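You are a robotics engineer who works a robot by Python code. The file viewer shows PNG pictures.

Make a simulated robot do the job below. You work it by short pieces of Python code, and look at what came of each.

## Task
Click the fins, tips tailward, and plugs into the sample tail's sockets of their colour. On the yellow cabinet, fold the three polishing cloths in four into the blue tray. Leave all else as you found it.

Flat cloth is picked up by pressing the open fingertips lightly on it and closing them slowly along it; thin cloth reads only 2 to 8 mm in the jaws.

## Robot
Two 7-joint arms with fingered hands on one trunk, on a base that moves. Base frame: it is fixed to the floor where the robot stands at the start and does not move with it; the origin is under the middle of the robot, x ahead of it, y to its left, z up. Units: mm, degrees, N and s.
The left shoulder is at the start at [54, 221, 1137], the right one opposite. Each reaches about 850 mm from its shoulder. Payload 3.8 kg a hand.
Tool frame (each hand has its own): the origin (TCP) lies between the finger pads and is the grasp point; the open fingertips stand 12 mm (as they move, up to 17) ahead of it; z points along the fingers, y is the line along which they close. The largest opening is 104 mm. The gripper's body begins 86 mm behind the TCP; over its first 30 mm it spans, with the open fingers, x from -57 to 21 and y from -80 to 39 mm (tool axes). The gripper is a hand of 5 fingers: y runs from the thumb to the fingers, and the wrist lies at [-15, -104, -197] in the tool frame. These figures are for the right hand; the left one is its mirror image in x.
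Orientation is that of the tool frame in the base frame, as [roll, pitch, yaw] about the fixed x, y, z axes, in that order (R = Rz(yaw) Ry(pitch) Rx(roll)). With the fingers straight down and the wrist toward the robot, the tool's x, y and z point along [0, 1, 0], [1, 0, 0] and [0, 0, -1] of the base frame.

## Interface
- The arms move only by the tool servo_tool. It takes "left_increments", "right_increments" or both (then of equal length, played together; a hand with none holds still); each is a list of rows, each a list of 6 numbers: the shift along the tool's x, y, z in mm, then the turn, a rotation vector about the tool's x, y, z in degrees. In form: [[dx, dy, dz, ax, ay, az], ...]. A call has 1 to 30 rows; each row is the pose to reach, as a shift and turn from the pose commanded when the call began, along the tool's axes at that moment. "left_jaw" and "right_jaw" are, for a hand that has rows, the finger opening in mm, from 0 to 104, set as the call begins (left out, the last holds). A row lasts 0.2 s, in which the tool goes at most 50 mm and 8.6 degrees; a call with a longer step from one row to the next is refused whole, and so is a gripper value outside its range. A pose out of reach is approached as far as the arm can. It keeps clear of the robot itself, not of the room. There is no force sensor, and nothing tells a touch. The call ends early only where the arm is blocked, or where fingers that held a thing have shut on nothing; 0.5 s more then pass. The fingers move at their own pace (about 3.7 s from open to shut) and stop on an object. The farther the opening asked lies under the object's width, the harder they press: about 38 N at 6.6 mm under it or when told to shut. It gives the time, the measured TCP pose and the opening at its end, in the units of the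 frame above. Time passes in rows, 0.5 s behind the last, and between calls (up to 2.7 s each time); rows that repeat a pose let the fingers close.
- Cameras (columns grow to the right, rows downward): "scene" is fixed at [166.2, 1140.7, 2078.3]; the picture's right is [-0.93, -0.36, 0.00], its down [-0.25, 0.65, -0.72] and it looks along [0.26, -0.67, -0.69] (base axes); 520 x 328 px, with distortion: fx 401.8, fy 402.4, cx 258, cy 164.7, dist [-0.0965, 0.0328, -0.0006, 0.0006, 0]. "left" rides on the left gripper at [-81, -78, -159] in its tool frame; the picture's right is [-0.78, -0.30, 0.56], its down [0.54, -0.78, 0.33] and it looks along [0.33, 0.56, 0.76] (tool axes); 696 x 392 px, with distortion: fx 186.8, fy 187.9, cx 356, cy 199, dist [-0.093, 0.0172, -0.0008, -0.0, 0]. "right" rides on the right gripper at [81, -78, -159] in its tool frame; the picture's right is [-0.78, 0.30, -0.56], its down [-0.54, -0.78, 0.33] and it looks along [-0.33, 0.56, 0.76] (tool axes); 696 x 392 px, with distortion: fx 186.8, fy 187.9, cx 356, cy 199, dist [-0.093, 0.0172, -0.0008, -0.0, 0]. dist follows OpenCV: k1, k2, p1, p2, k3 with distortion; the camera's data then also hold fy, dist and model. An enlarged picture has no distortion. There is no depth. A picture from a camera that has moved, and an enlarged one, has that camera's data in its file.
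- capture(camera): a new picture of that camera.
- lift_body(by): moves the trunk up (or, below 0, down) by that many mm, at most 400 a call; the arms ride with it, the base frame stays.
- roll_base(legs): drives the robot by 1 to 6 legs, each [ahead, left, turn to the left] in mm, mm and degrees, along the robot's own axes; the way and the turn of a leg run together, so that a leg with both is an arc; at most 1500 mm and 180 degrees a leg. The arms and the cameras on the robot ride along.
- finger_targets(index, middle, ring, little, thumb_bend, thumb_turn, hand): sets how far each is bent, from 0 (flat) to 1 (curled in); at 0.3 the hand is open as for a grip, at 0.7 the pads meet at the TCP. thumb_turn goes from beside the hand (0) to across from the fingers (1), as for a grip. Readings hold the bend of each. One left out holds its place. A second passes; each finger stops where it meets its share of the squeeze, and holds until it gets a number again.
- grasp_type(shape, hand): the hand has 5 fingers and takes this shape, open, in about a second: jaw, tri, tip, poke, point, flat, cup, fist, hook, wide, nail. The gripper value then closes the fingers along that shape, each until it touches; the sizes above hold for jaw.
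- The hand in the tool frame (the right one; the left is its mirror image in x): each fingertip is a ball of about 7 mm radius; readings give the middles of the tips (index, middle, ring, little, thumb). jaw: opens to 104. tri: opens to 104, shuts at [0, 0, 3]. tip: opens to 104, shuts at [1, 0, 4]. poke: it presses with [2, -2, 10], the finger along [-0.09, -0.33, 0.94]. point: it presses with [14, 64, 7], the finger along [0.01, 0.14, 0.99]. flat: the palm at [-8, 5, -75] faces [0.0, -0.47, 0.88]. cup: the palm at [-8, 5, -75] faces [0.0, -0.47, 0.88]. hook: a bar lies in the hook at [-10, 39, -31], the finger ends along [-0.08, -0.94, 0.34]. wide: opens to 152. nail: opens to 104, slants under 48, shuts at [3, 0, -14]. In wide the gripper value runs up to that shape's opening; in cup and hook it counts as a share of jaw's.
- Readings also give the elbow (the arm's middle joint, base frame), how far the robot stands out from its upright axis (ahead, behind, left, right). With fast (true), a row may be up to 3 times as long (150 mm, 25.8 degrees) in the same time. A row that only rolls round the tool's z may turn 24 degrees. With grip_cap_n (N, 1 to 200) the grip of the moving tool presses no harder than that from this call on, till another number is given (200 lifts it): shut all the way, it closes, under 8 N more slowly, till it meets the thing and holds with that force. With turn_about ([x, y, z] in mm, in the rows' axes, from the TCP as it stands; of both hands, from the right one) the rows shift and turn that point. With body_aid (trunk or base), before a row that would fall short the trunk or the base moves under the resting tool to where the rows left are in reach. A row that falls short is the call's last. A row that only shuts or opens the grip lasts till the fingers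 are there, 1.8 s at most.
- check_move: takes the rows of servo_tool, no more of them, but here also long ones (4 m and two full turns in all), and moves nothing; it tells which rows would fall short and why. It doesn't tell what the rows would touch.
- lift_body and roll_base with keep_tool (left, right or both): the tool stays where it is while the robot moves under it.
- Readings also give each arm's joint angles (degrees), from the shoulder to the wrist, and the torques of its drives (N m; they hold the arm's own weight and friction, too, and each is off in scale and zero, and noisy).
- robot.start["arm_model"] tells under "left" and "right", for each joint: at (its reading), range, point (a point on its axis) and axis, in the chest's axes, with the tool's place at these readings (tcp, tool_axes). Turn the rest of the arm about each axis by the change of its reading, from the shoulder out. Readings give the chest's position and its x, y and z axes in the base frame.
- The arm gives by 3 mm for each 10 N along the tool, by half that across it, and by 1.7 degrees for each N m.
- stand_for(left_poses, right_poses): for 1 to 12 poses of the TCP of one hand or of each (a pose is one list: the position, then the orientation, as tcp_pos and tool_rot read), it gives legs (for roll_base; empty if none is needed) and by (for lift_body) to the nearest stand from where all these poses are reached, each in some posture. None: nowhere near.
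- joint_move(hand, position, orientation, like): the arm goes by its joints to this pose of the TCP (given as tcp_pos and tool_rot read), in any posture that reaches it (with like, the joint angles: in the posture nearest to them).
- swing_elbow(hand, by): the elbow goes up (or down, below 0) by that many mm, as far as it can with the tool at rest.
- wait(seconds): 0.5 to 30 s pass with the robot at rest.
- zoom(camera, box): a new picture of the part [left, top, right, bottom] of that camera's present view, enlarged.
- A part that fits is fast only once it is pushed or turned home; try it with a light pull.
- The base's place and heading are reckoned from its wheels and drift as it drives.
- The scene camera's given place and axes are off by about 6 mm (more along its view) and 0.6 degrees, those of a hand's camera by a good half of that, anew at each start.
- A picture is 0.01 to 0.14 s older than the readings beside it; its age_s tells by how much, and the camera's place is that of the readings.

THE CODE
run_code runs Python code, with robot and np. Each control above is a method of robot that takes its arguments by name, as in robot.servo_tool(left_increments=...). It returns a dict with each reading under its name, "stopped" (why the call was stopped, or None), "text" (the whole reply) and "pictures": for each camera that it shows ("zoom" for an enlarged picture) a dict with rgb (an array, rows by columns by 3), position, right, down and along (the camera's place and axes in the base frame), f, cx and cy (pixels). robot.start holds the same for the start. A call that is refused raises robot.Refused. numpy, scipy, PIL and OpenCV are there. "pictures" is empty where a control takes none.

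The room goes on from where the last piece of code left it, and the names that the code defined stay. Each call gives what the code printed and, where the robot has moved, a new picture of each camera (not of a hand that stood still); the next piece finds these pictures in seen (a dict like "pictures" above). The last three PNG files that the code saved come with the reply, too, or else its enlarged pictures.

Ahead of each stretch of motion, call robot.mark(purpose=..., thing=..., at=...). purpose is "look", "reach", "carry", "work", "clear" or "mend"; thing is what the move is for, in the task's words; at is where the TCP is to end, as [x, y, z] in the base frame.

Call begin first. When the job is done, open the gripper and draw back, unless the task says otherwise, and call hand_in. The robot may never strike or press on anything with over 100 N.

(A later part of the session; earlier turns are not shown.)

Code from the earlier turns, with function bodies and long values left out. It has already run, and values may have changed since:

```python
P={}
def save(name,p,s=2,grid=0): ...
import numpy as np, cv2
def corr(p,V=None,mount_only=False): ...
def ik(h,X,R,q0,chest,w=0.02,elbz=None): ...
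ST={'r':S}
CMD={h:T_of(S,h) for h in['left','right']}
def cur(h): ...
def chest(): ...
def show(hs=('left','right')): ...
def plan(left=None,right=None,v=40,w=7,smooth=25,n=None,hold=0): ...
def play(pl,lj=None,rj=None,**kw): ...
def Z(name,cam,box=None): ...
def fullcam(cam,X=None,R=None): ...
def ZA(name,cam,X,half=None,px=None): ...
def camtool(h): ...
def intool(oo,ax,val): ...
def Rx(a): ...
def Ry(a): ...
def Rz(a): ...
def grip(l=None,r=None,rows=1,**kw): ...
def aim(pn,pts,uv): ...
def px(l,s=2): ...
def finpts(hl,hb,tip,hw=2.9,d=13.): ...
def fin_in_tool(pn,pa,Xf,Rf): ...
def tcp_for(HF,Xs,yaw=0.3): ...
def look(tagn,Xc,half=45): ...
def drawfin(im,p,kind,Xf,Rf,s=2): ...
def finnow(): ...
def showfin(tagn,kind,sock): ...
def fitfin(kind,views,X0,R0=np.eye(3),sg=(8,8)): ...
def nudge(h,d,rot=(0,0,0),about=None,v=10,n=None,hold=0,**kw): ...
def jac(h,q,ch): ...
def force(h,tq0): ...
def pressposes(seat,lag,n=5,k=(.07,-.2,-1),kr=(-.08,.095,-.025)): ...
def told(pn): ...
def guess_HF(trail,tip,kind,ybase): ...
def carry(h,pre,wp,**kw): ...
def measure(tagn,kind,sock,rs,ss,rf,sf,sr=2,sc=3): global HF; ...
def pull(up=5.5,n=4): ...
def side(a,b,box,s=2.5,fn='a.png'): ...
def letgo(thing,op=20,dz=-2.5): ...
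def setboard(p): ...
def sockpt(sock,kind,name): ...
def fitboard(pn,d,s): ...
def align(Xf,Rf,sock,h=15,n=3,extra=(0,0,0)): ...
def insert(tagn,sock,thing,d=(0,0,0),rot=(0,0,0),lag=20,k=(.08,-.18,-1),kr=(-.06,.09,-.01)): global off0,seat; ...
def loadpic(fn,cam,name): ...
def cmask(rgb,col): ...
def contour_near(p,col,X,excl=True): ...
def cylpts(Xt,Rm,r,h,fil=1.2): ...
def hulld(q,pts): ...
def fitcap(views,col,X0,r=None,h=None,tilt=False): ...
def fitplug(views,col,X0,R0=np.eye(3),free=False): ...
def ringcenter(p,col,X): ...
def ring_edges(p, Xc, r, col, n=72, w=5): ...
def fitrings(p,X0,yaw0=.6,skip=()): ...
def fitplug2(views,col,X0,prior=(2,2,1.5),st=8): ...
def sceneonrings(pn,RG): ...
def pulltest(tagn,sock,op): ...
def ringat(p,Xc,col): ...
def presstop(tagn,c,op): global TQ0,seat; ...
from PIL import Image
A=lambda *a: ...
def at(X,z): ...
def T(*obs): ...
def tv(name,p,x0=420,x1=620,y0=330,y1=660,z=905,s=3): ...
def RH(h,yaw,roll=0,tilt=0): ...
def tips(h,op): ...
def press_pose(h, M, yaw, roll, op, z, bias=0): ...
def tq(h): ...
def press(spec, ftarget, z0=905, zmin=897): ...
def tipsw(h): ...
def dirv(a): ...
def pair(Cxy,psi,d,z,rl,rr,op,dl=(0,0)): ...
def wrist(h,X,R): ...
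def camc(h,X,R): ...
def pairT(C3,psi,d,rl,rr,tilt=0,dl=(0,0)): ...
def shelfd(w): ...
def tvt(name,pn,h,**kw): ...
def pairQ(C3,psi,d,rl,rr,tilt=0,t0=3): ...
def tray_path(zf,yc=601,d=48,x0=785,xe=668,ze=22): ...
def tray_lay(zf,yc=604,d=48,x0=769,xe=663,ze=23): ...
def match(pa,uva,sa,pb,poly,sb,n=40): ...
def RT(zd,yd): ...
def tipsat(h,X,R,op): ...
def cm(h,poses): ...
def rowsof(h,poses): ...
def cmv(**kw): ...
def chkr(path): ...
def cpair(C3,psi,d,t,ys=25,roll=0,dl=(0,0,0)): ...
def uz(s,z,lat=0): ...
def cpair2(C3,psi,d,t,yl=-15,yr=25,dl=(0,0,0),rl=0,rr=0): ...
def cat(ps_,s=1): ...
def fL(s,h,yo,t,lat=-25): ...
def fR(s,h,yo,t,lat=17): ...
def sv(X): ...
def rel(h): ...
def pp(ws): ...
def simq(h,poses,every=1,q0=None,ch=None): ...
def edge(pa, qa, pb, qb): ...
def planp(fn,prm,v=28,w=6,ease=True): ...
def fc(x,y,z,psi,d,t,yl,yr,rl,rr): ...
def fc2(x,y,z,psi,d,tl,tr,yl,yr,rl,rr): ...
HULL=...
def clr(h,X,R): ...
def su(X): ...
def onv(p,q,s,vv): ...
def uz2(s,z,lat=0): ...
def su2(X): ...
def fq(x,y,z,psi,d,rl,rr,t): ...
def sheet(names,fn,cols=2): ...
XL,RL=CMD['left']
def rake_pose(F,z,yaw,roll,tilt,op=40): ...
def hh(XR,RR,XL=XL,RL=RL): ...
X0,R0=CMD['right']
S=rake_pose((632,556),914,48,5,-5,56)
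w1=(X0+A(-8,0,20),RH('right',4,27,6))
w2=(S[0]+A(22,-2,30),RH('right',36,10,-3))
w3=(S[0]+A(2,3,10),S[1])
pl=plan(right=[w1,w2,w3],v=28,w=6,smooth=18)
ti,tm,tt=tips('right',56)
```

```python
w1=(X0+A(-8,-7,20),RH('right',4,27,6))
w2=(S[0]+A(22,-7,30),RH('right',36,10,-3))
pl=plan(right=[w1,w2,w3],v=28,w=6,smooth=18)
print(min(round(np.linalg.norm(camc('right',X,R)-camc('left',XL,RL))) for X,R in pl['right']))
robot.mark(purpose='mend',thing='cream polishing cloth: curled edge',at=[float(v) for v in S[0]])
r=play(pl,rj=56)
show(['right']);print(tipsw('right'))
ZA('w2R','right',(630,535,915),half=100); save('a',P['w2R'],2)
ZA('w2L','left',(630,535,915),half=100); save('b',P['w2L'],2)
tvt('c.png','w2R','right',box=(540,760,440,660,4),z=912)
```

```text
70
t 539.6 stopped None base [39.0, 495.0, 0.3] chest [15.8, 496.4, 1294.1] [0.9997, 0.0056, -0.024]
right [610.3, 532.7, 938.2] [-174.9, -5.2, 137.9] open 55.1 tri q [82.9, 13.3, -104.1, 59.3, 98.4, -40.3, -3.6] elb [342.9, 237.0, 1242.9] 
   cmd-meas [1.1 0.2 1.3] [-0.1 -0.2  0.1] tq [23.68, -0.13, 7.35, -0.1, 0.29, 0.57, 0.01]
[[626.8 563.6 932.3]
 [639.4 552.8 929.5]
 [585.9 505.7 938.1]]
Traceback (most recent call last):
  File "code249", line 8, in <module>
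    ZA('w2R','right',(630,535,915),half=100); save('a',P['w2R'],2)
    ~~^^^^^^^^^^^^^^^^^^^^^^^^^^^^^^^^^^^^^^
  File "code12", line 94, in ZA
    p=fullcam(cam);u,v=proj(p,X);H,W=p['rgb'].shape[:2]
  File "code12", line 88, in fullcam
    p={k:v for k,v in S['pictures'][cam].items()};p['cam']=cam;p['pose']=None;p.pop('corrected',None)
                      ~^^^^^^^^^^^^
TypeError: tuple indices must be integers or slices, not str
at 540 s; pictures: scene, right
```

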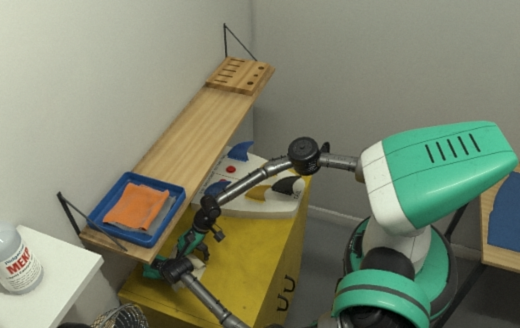

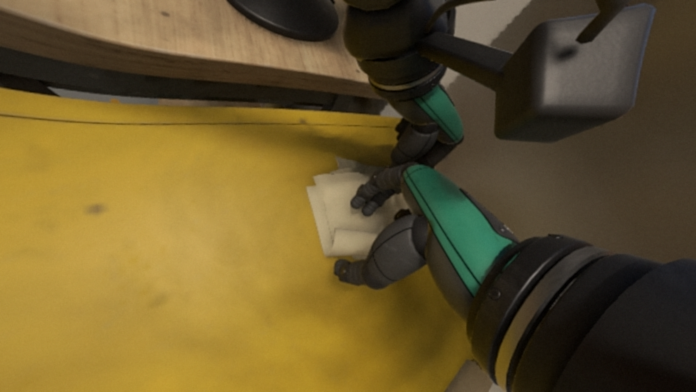

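```python
RK=S;S=robot.start
ZA('w2R','right',(630,535,915),half=100); save('a',P['w2R'],2)
ZA('w2L','left',(630,535,915),half=100); save('b',P['w2L'],2)
tvt('c.png','w2R','right',box=(540,760,440,660,4),z=912)
```

```text
at 540 s; pictures: a.png, b.png, c.png
```

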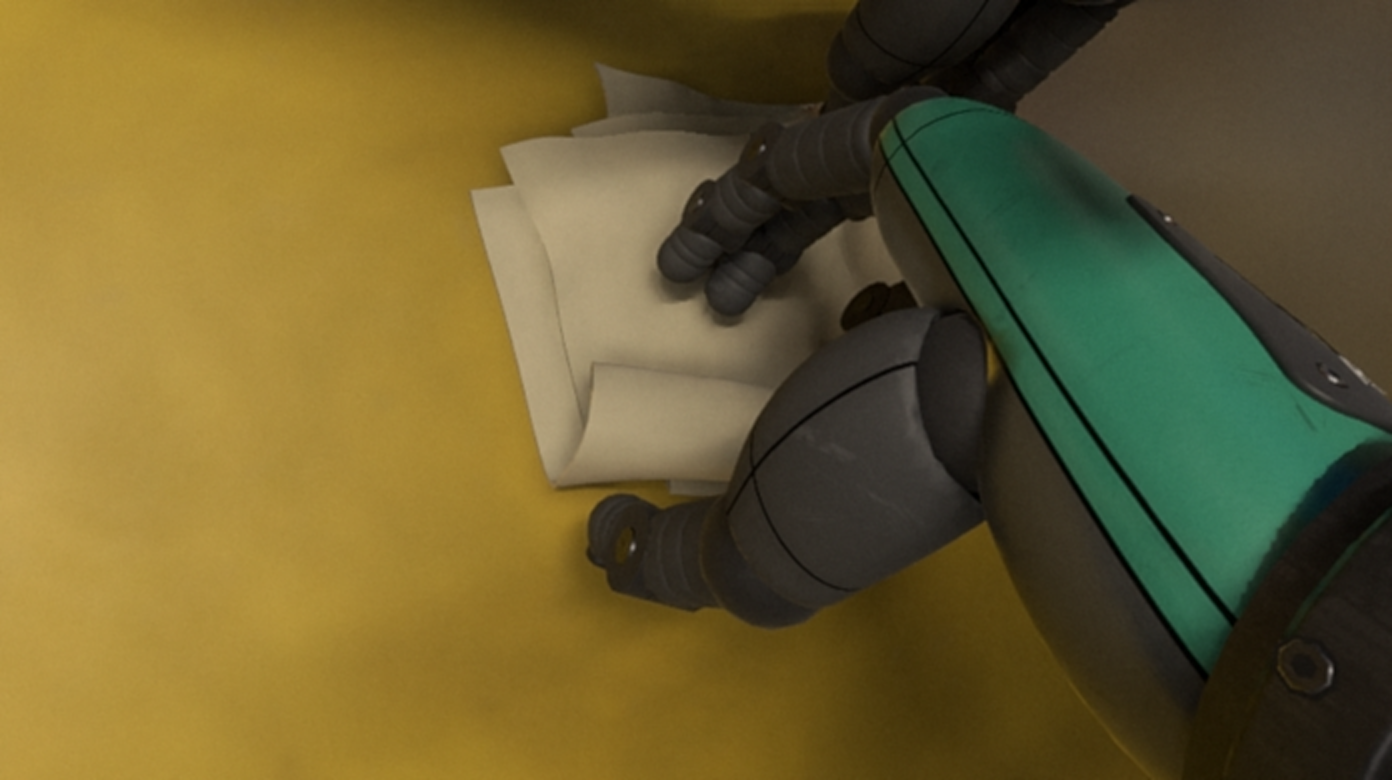

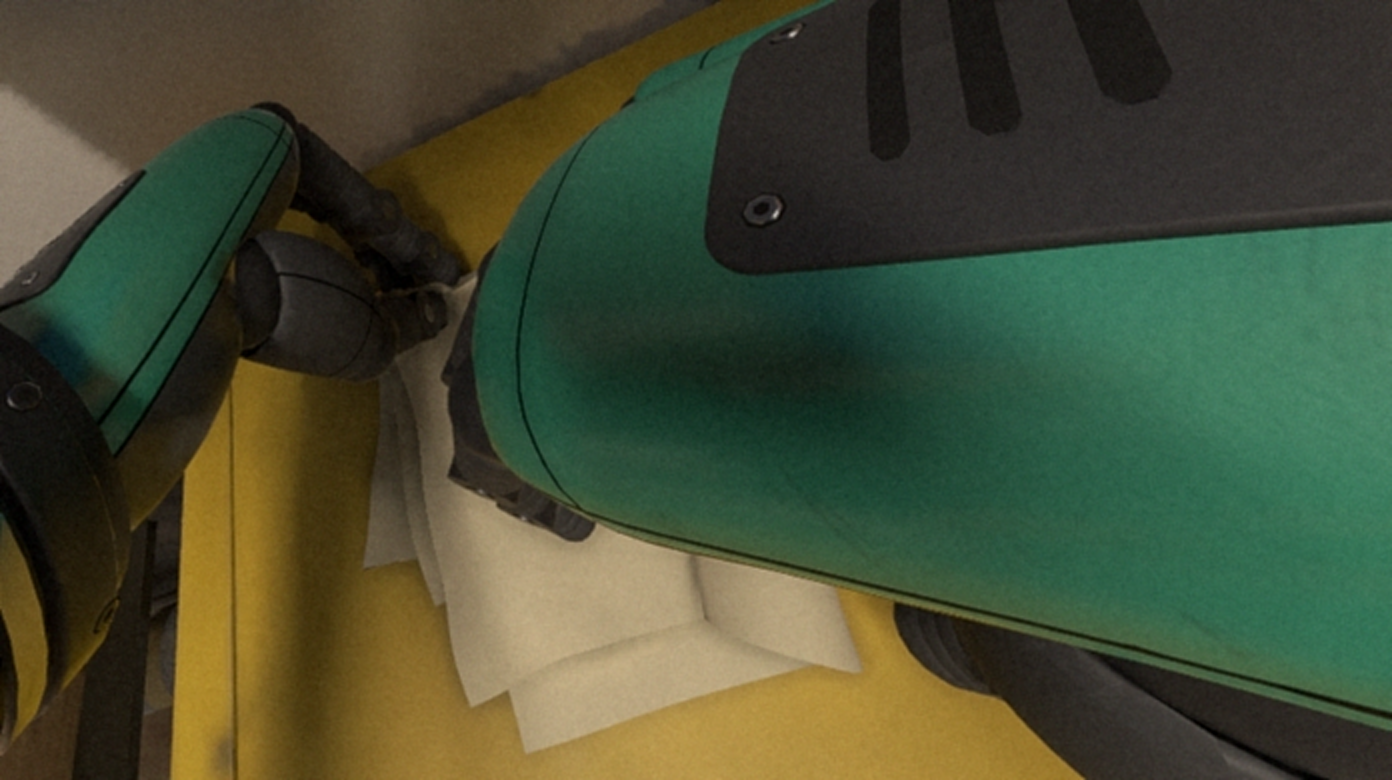

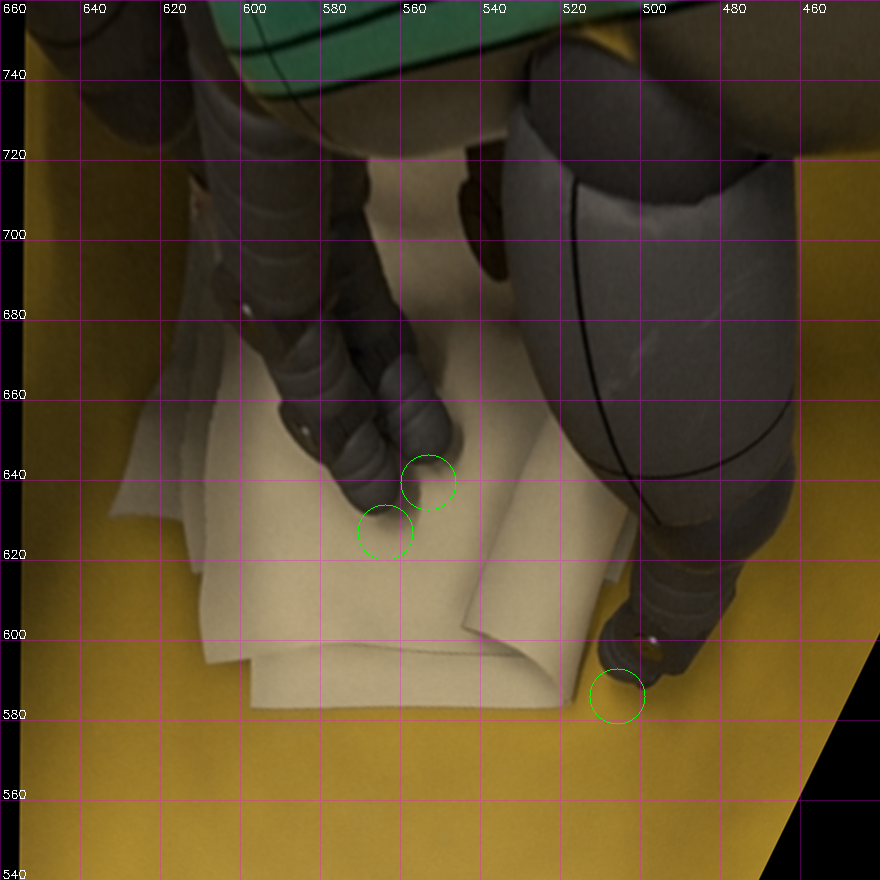

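```python
X,R=CMD['right'];u=A(-0.27,-0.96,0)
rows=[(X+u*d+A(0,0,z),R) for d,z in((2,-4),(7,-8),(14,-9.5),(24,-9.5),(34,-9.5),(44,-9.5),(52,-9.5))]
robot.mark(purpose='mend',thing='cream polishing cloth: rake the curled edge flat',at=[float(v) for v in rows[-1][0]])
r=play({'right':rows})
show(['right']);print(tipsw('right'))
ZA('w3R','right',(630,520,915),half=100); save('a',P['w3R'],2)
ZA('w3L','left',(630,525,915),half=100); save('b',P['w3L'],2)
ZA('w3S','scene',(630,525,915),half=150); save('c',P['w3S'],2)
```

```text
t 541.5 stopped None base [39.0, 495.0, 0.3] chest [15.7, 496.3, 1294.6] [0.9997, 0.0056, -0.0238]
right [595.8, 482.8, 929.2] [-174.9, -5.2, 137.9] open 55.1 tri q [83.5, 23.0, -106.0, 69.2, 97.3, -37.8, -3.4] elb [333.1, 189.0, 1247.0] 
   cmd-meas [1.5 0.2 0.8] [-0.1 -0.2  0.1] tq [22.7, 0.48, 7.37, 0.4, 0.18, 0.61, 0.07]
[[612.3 513.7 923.3]
 [624.9 502.9 920.5]
 [571.4 455.8 929.1]]
at 541 s; pictures: scene, right, a.png, b.png, c.png
```

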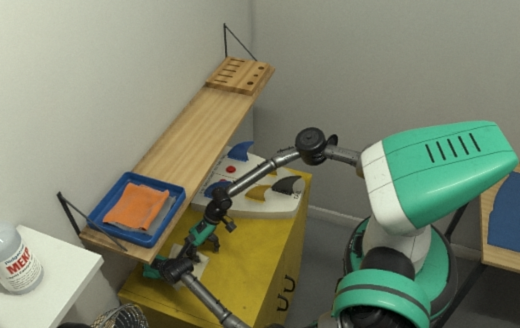

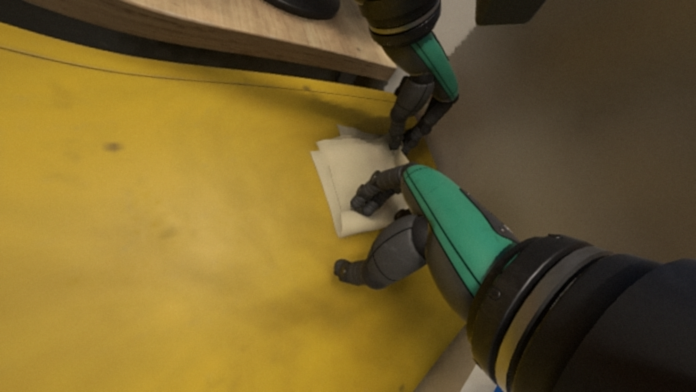

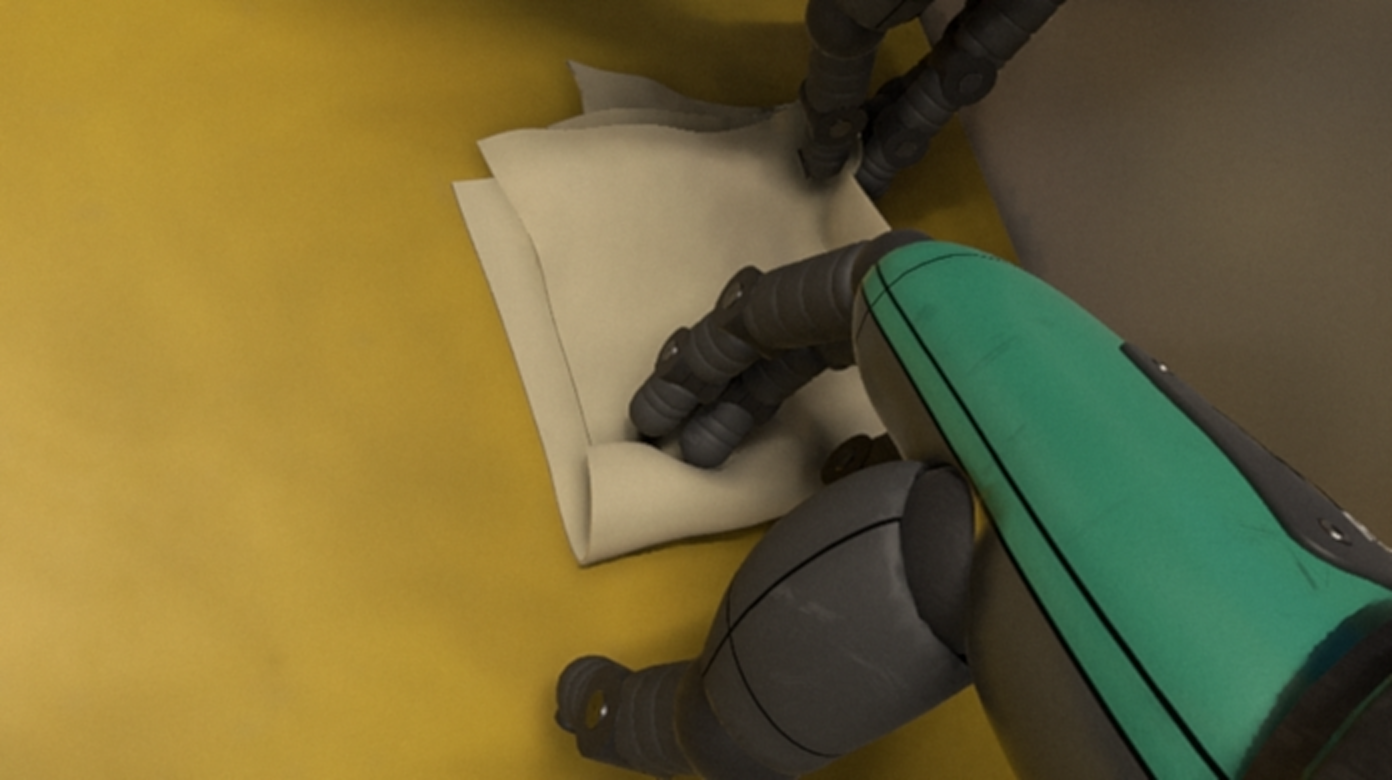

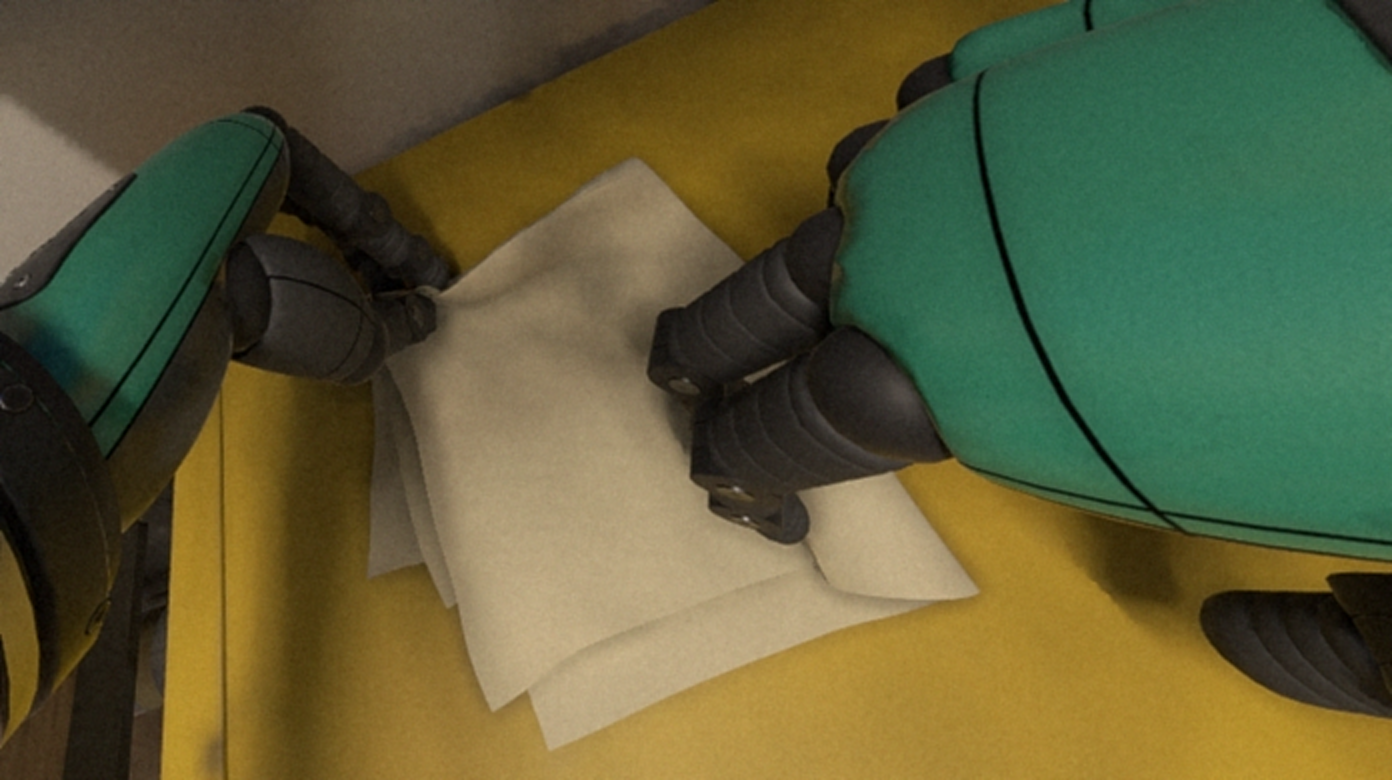

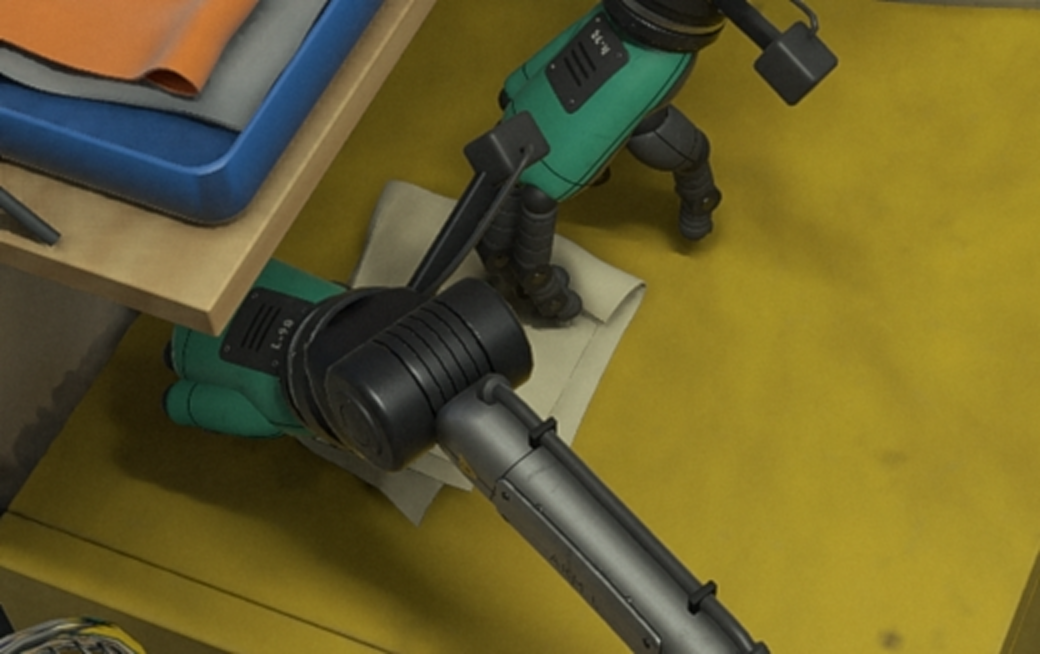

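```python
tvt('a.png','w3R','right',box=(540,760,420,660,4),z=910)
tvt('b.png','w3L','right',box=(540,760,420,660,4),z=910)
ZA('w3S2','scene',(605,500,915),half=60); save('c',P['w3S2'],2)
```

```text
at 541 s; pictures: a.png, b.png, c.png
```

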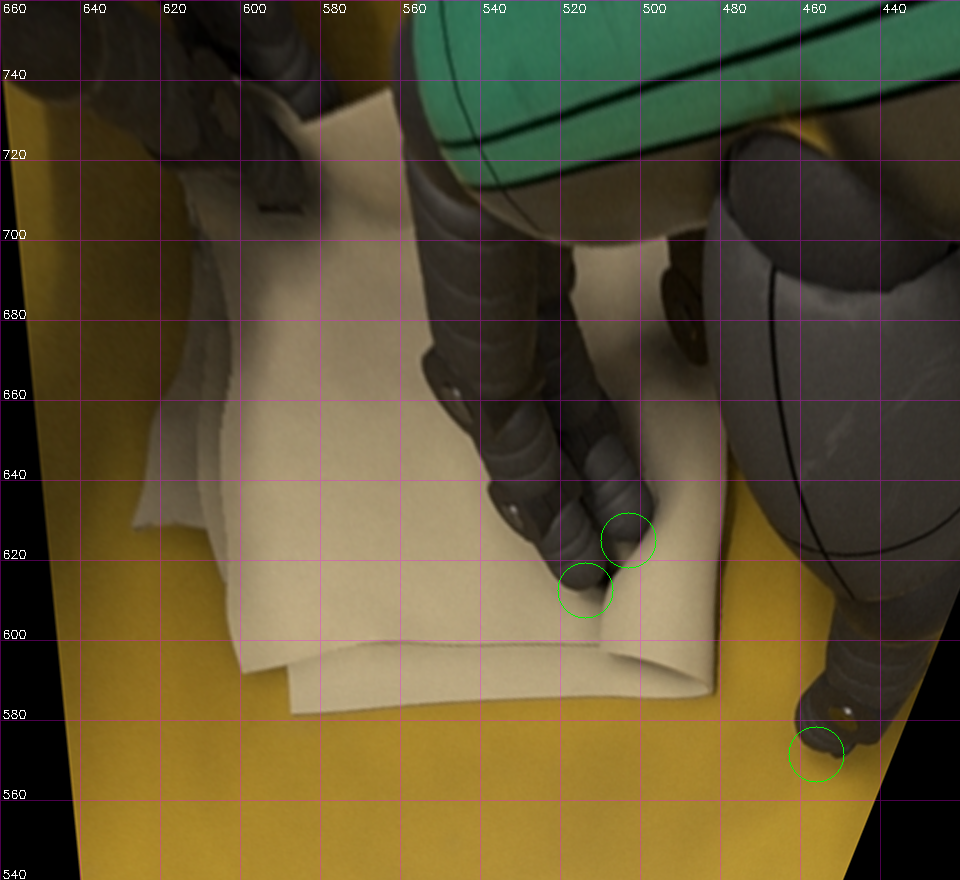

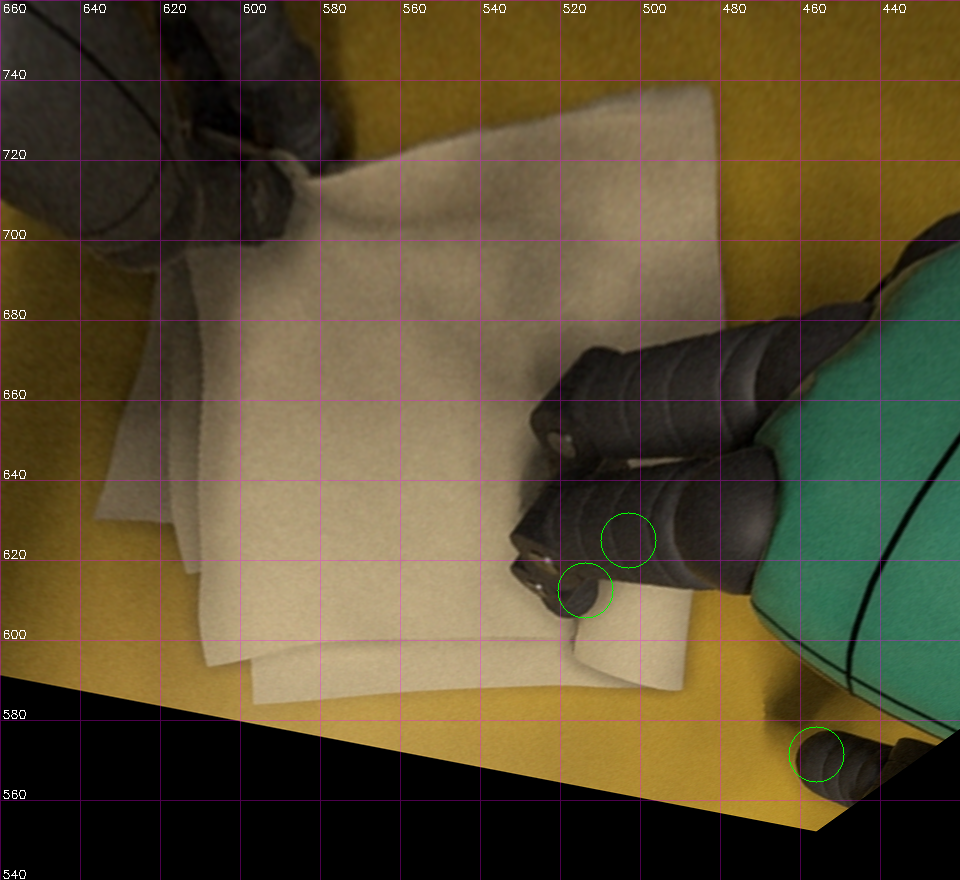

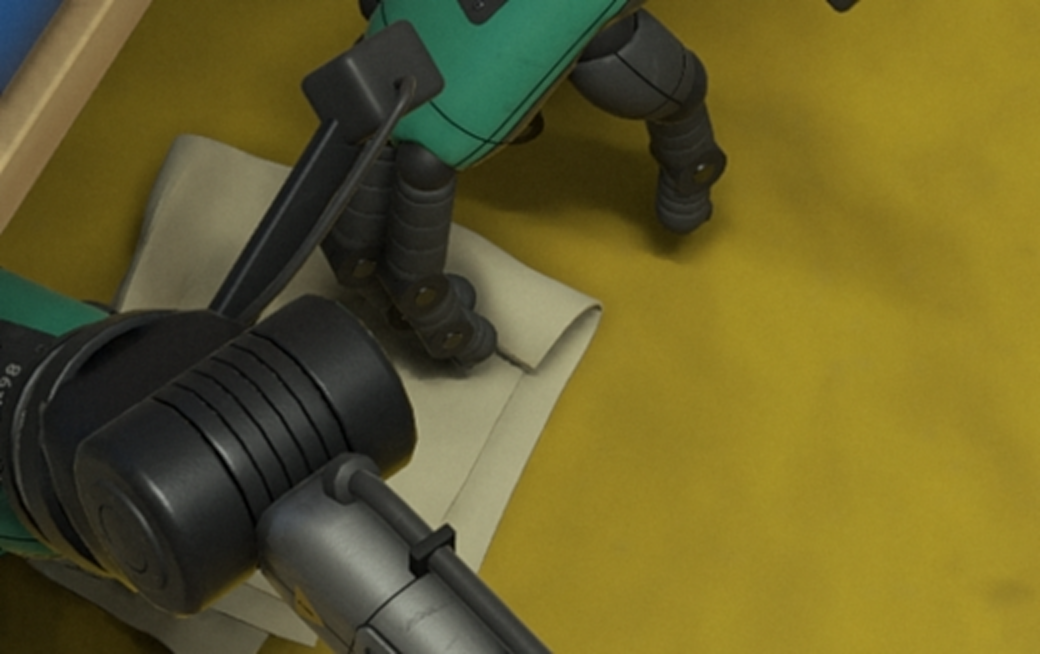

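```python
X,R=CMD['right'];u=A(-0.3,-0.954,0)
rows=[(X+u*d+A(0,0,z),R) for d,z in((5,-0.5),(13,-1.5),(21,-2),(29,-2),(35,-1))]
robot.mark(purpose='mend',thing='cream polishing cloth: rake the curled edge flat',at=[float(v) for v in rows[-1][0]])
r=play({'right':rows})
show(['right']);print(tipsw('right'))
ZA('w4R','right',(630,520,915),half=110); save('a',P['w4R'],2)
ZA('w4L','left',(640,525,915),half=110); tvt('b.png','w4L','right',box=(540,760,420,660,4),z=910)
ZA('w4S','scene',(605,490,915),half=60); save('c',P['w4S'],2)
```

```text
t 542.7 stopped None base [39.0, 495.0, 0.3] chest [15.6, 496.0, 1294.6] [0.9997, 0.0056, -0.0236]
right [585.8, 448.9, 927.7] [-175.0, -5.2, 137.9] open 55.1 tri q [83.5, 29.4, -105.9, 74.8, 96.2, -37.4, -4.3] elb [322.0, 158.1, 1248.9] 
   cmd-meas [1.  0.7 1.3] [-0.1 -0.1  0.1] tq [21.62, 0.01, 8.21, 0.31, 0.32, 0.57, -0.02]
[[602.4 479.8 921.8]
 [614.9 469.  919.1]
 [561.4 421.9 927.6]]
at 543 s; pictures: scene, right, a.png, b.png, c.png
```

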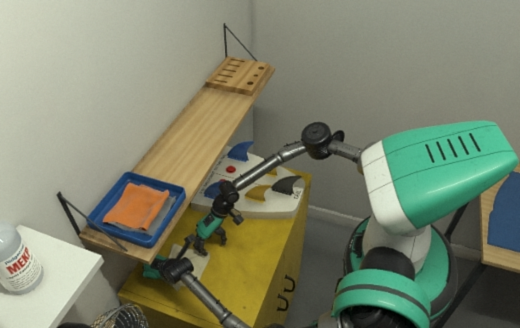

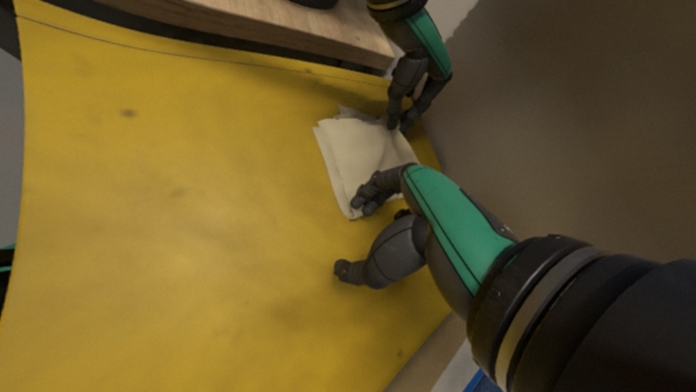

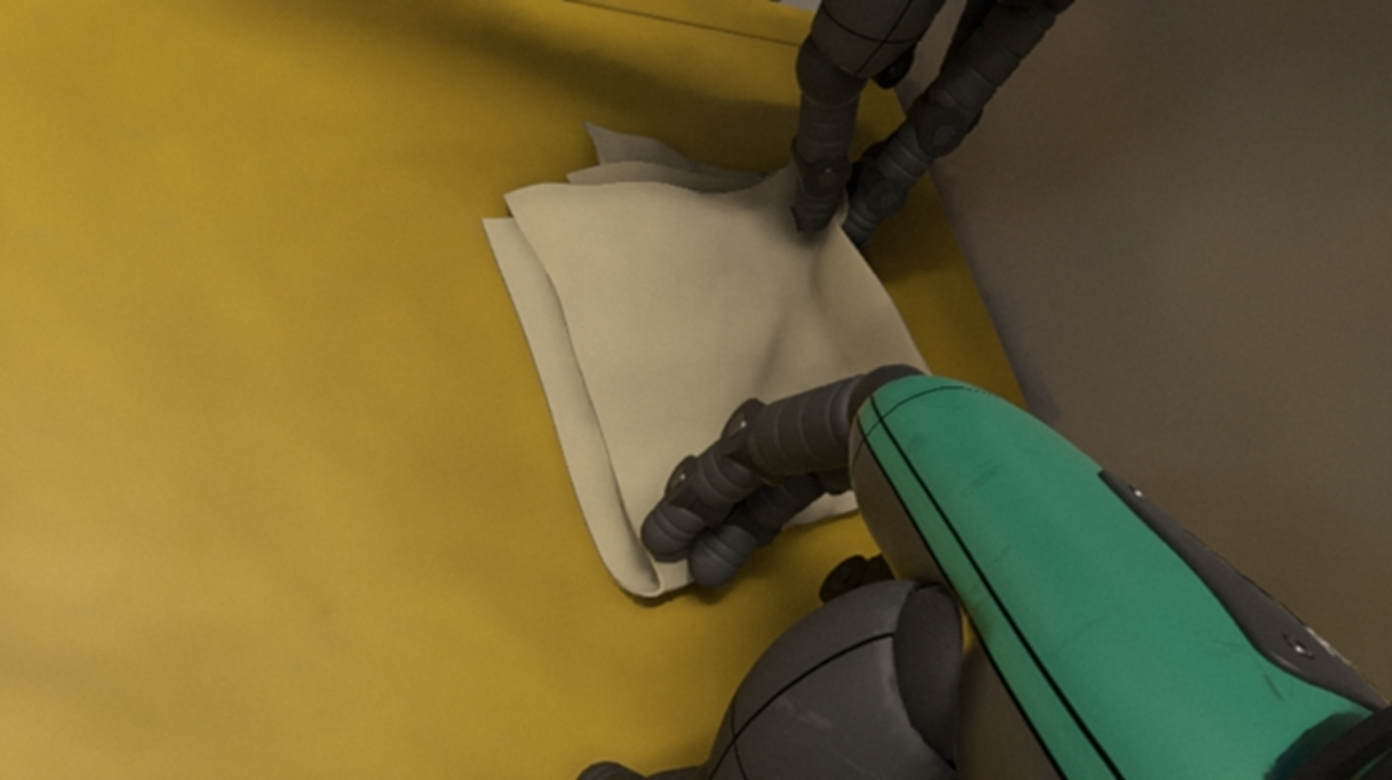

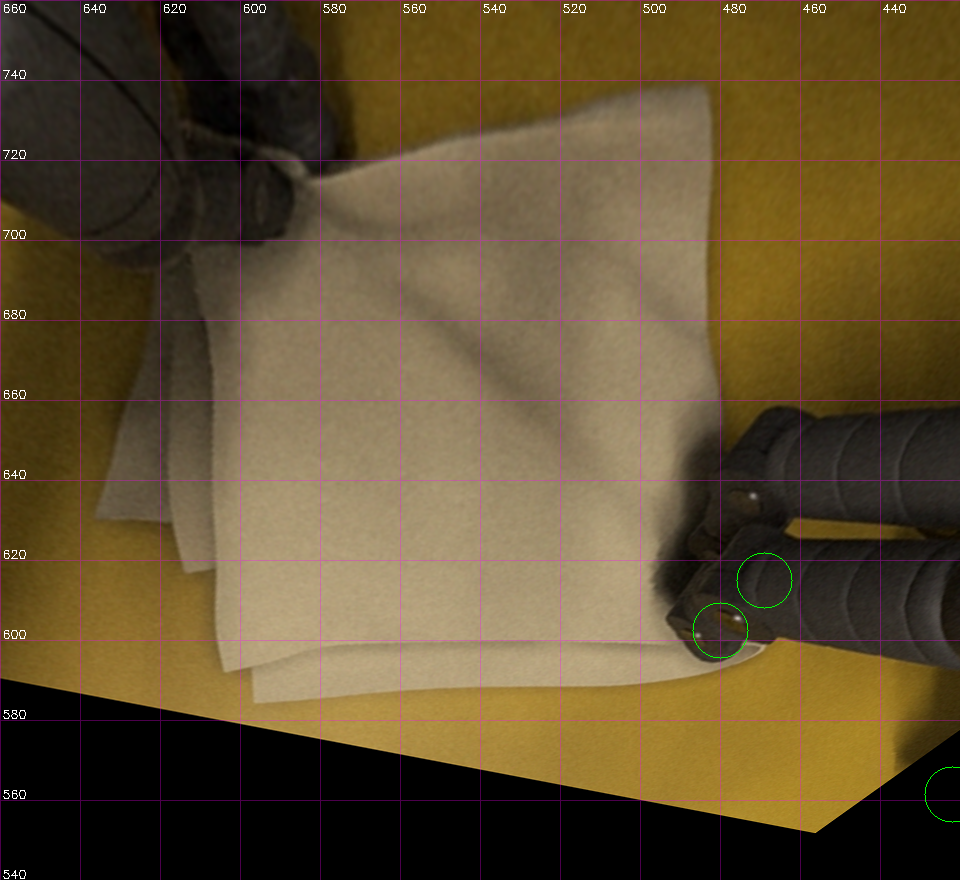

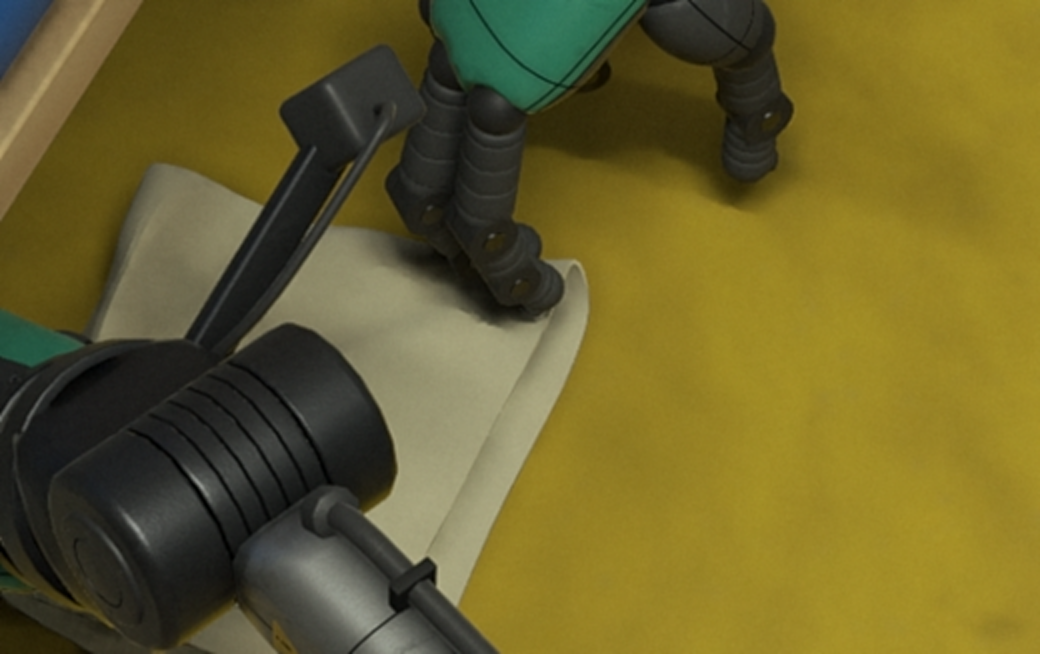

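```python
save('a',P['t6L'],2,grid=50);save('b',P['t6R'],2,grid=50);save('c',P['t6S'],2,grid=50)
for n in ('t6L','t6R'): print(n,P[n]['position'],{k:v for k,v in P[n].items() if k not in('rgb',)}.keys())
```

```text
t6L [ 430.1  555.6 1191.6] dict_keys(['position', 'right', 'down', 'along', 'f', 'cx', 'cy', 'age_s', 'cam', 'pose', 'TX', 'TR'])
t6R [ 429.3  492.2 1193.8] dict_keys(['position', 'right', 'down', 'along', 'f', 'cx', 'cy', 'age_s', 'cam', 'pose', 'TX', 'TR'])
at 543 s; pictures: a.png, b.png, c.png
```

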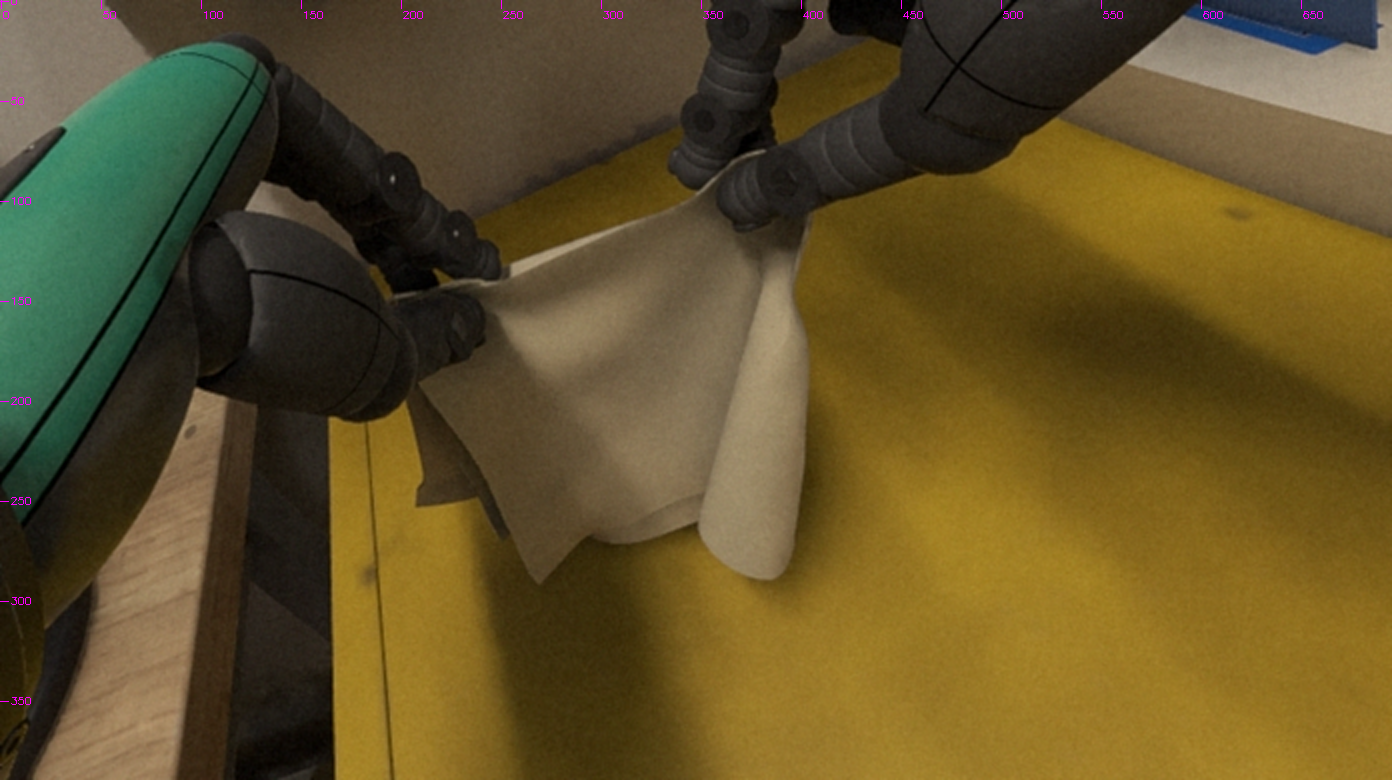

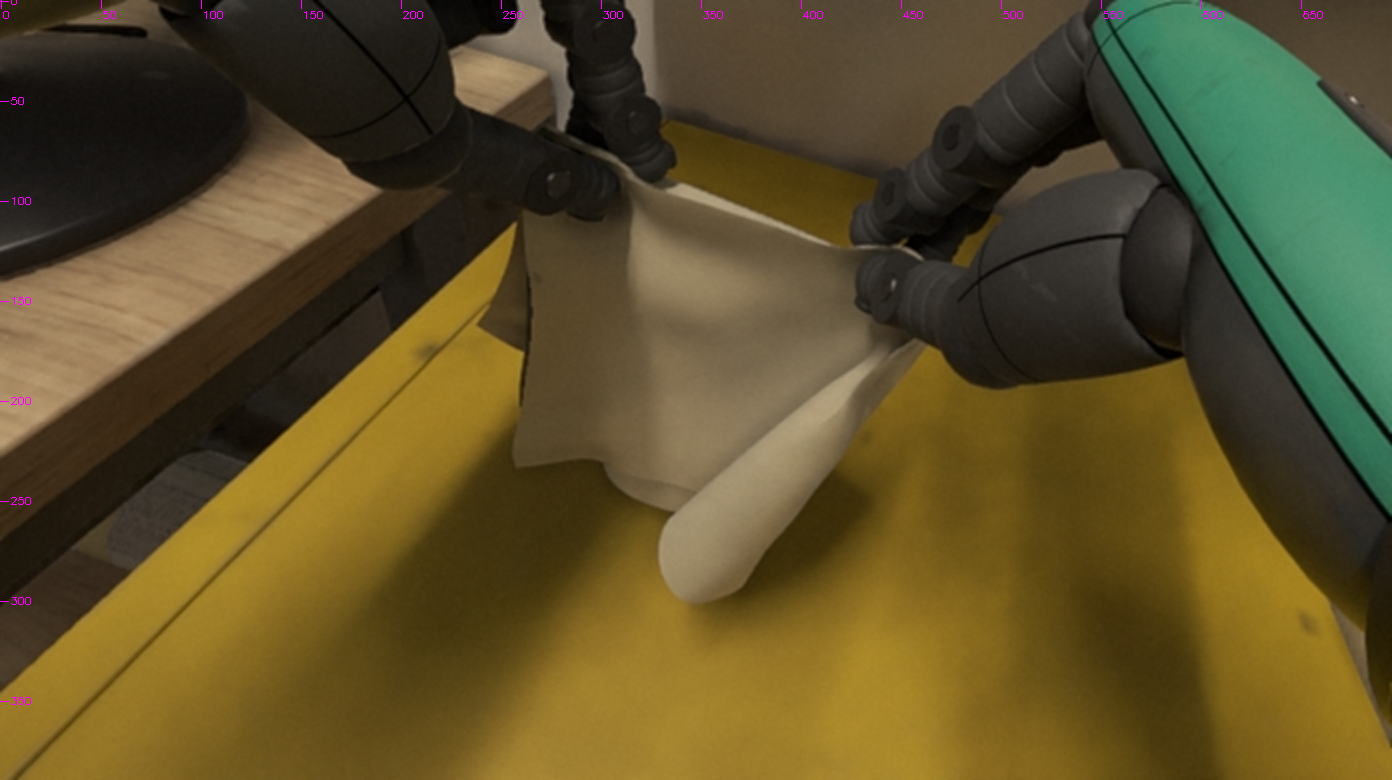

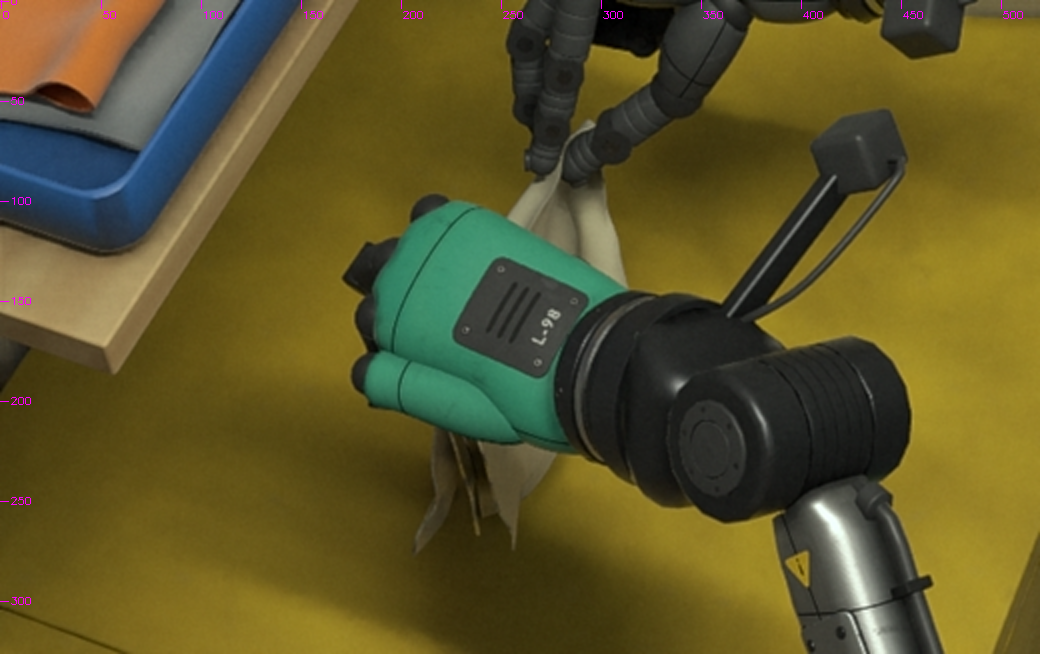

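```python
L6,R6,S6=told('t6L'),told('t6R'),corr('t6S')
print('TCP L',P['t6L']['TX'],'R',P['t6R']['TX'])
print('near outer',T((L6,(539,583),2),(R6,(517,466),2),(S6,(514,548),2)))
print('far outer',T((L6,(416,505),2),(R6,(477,325),2),(S6,(415,554),2)))
print('far inner',T((L6,(502,541),2),(S6,(479,535),2)))
print('ridge left end',T((L6,(395,297),2),(R6,(543,127),2)))
# present state
Lw,Sw,Rw=told('w4L'),corr('w4S'),told('w4R')
save('a',P['w4L'],2,grid=50)
ZA('w4S2','scene',(660,550,915),half=130); save('b',P['w4S2'],2,grid=50)
tvt('c.png','t2L','left',box=(380,700,400,720,3),z=906)
```

```text
TCP L [ 574.4  593.2 1064.4] R [ 573.9  499.3 1064.6]
near outer (array([554.4, 611.7, 940.3]), [3.4, 3.5, 2.4])
far outer (array([579.3, 642.1, 971.8]), [3.1, 3.3, 2.5])
far inner (array([564.1, 619.6, 960. ]), [1.5, 1.5])
ridge left end (array([ 576.9,  605.9, 1067.5]), [0.4, 0.4])
at 543 s; pictures: a.png, b.png, c.png
```

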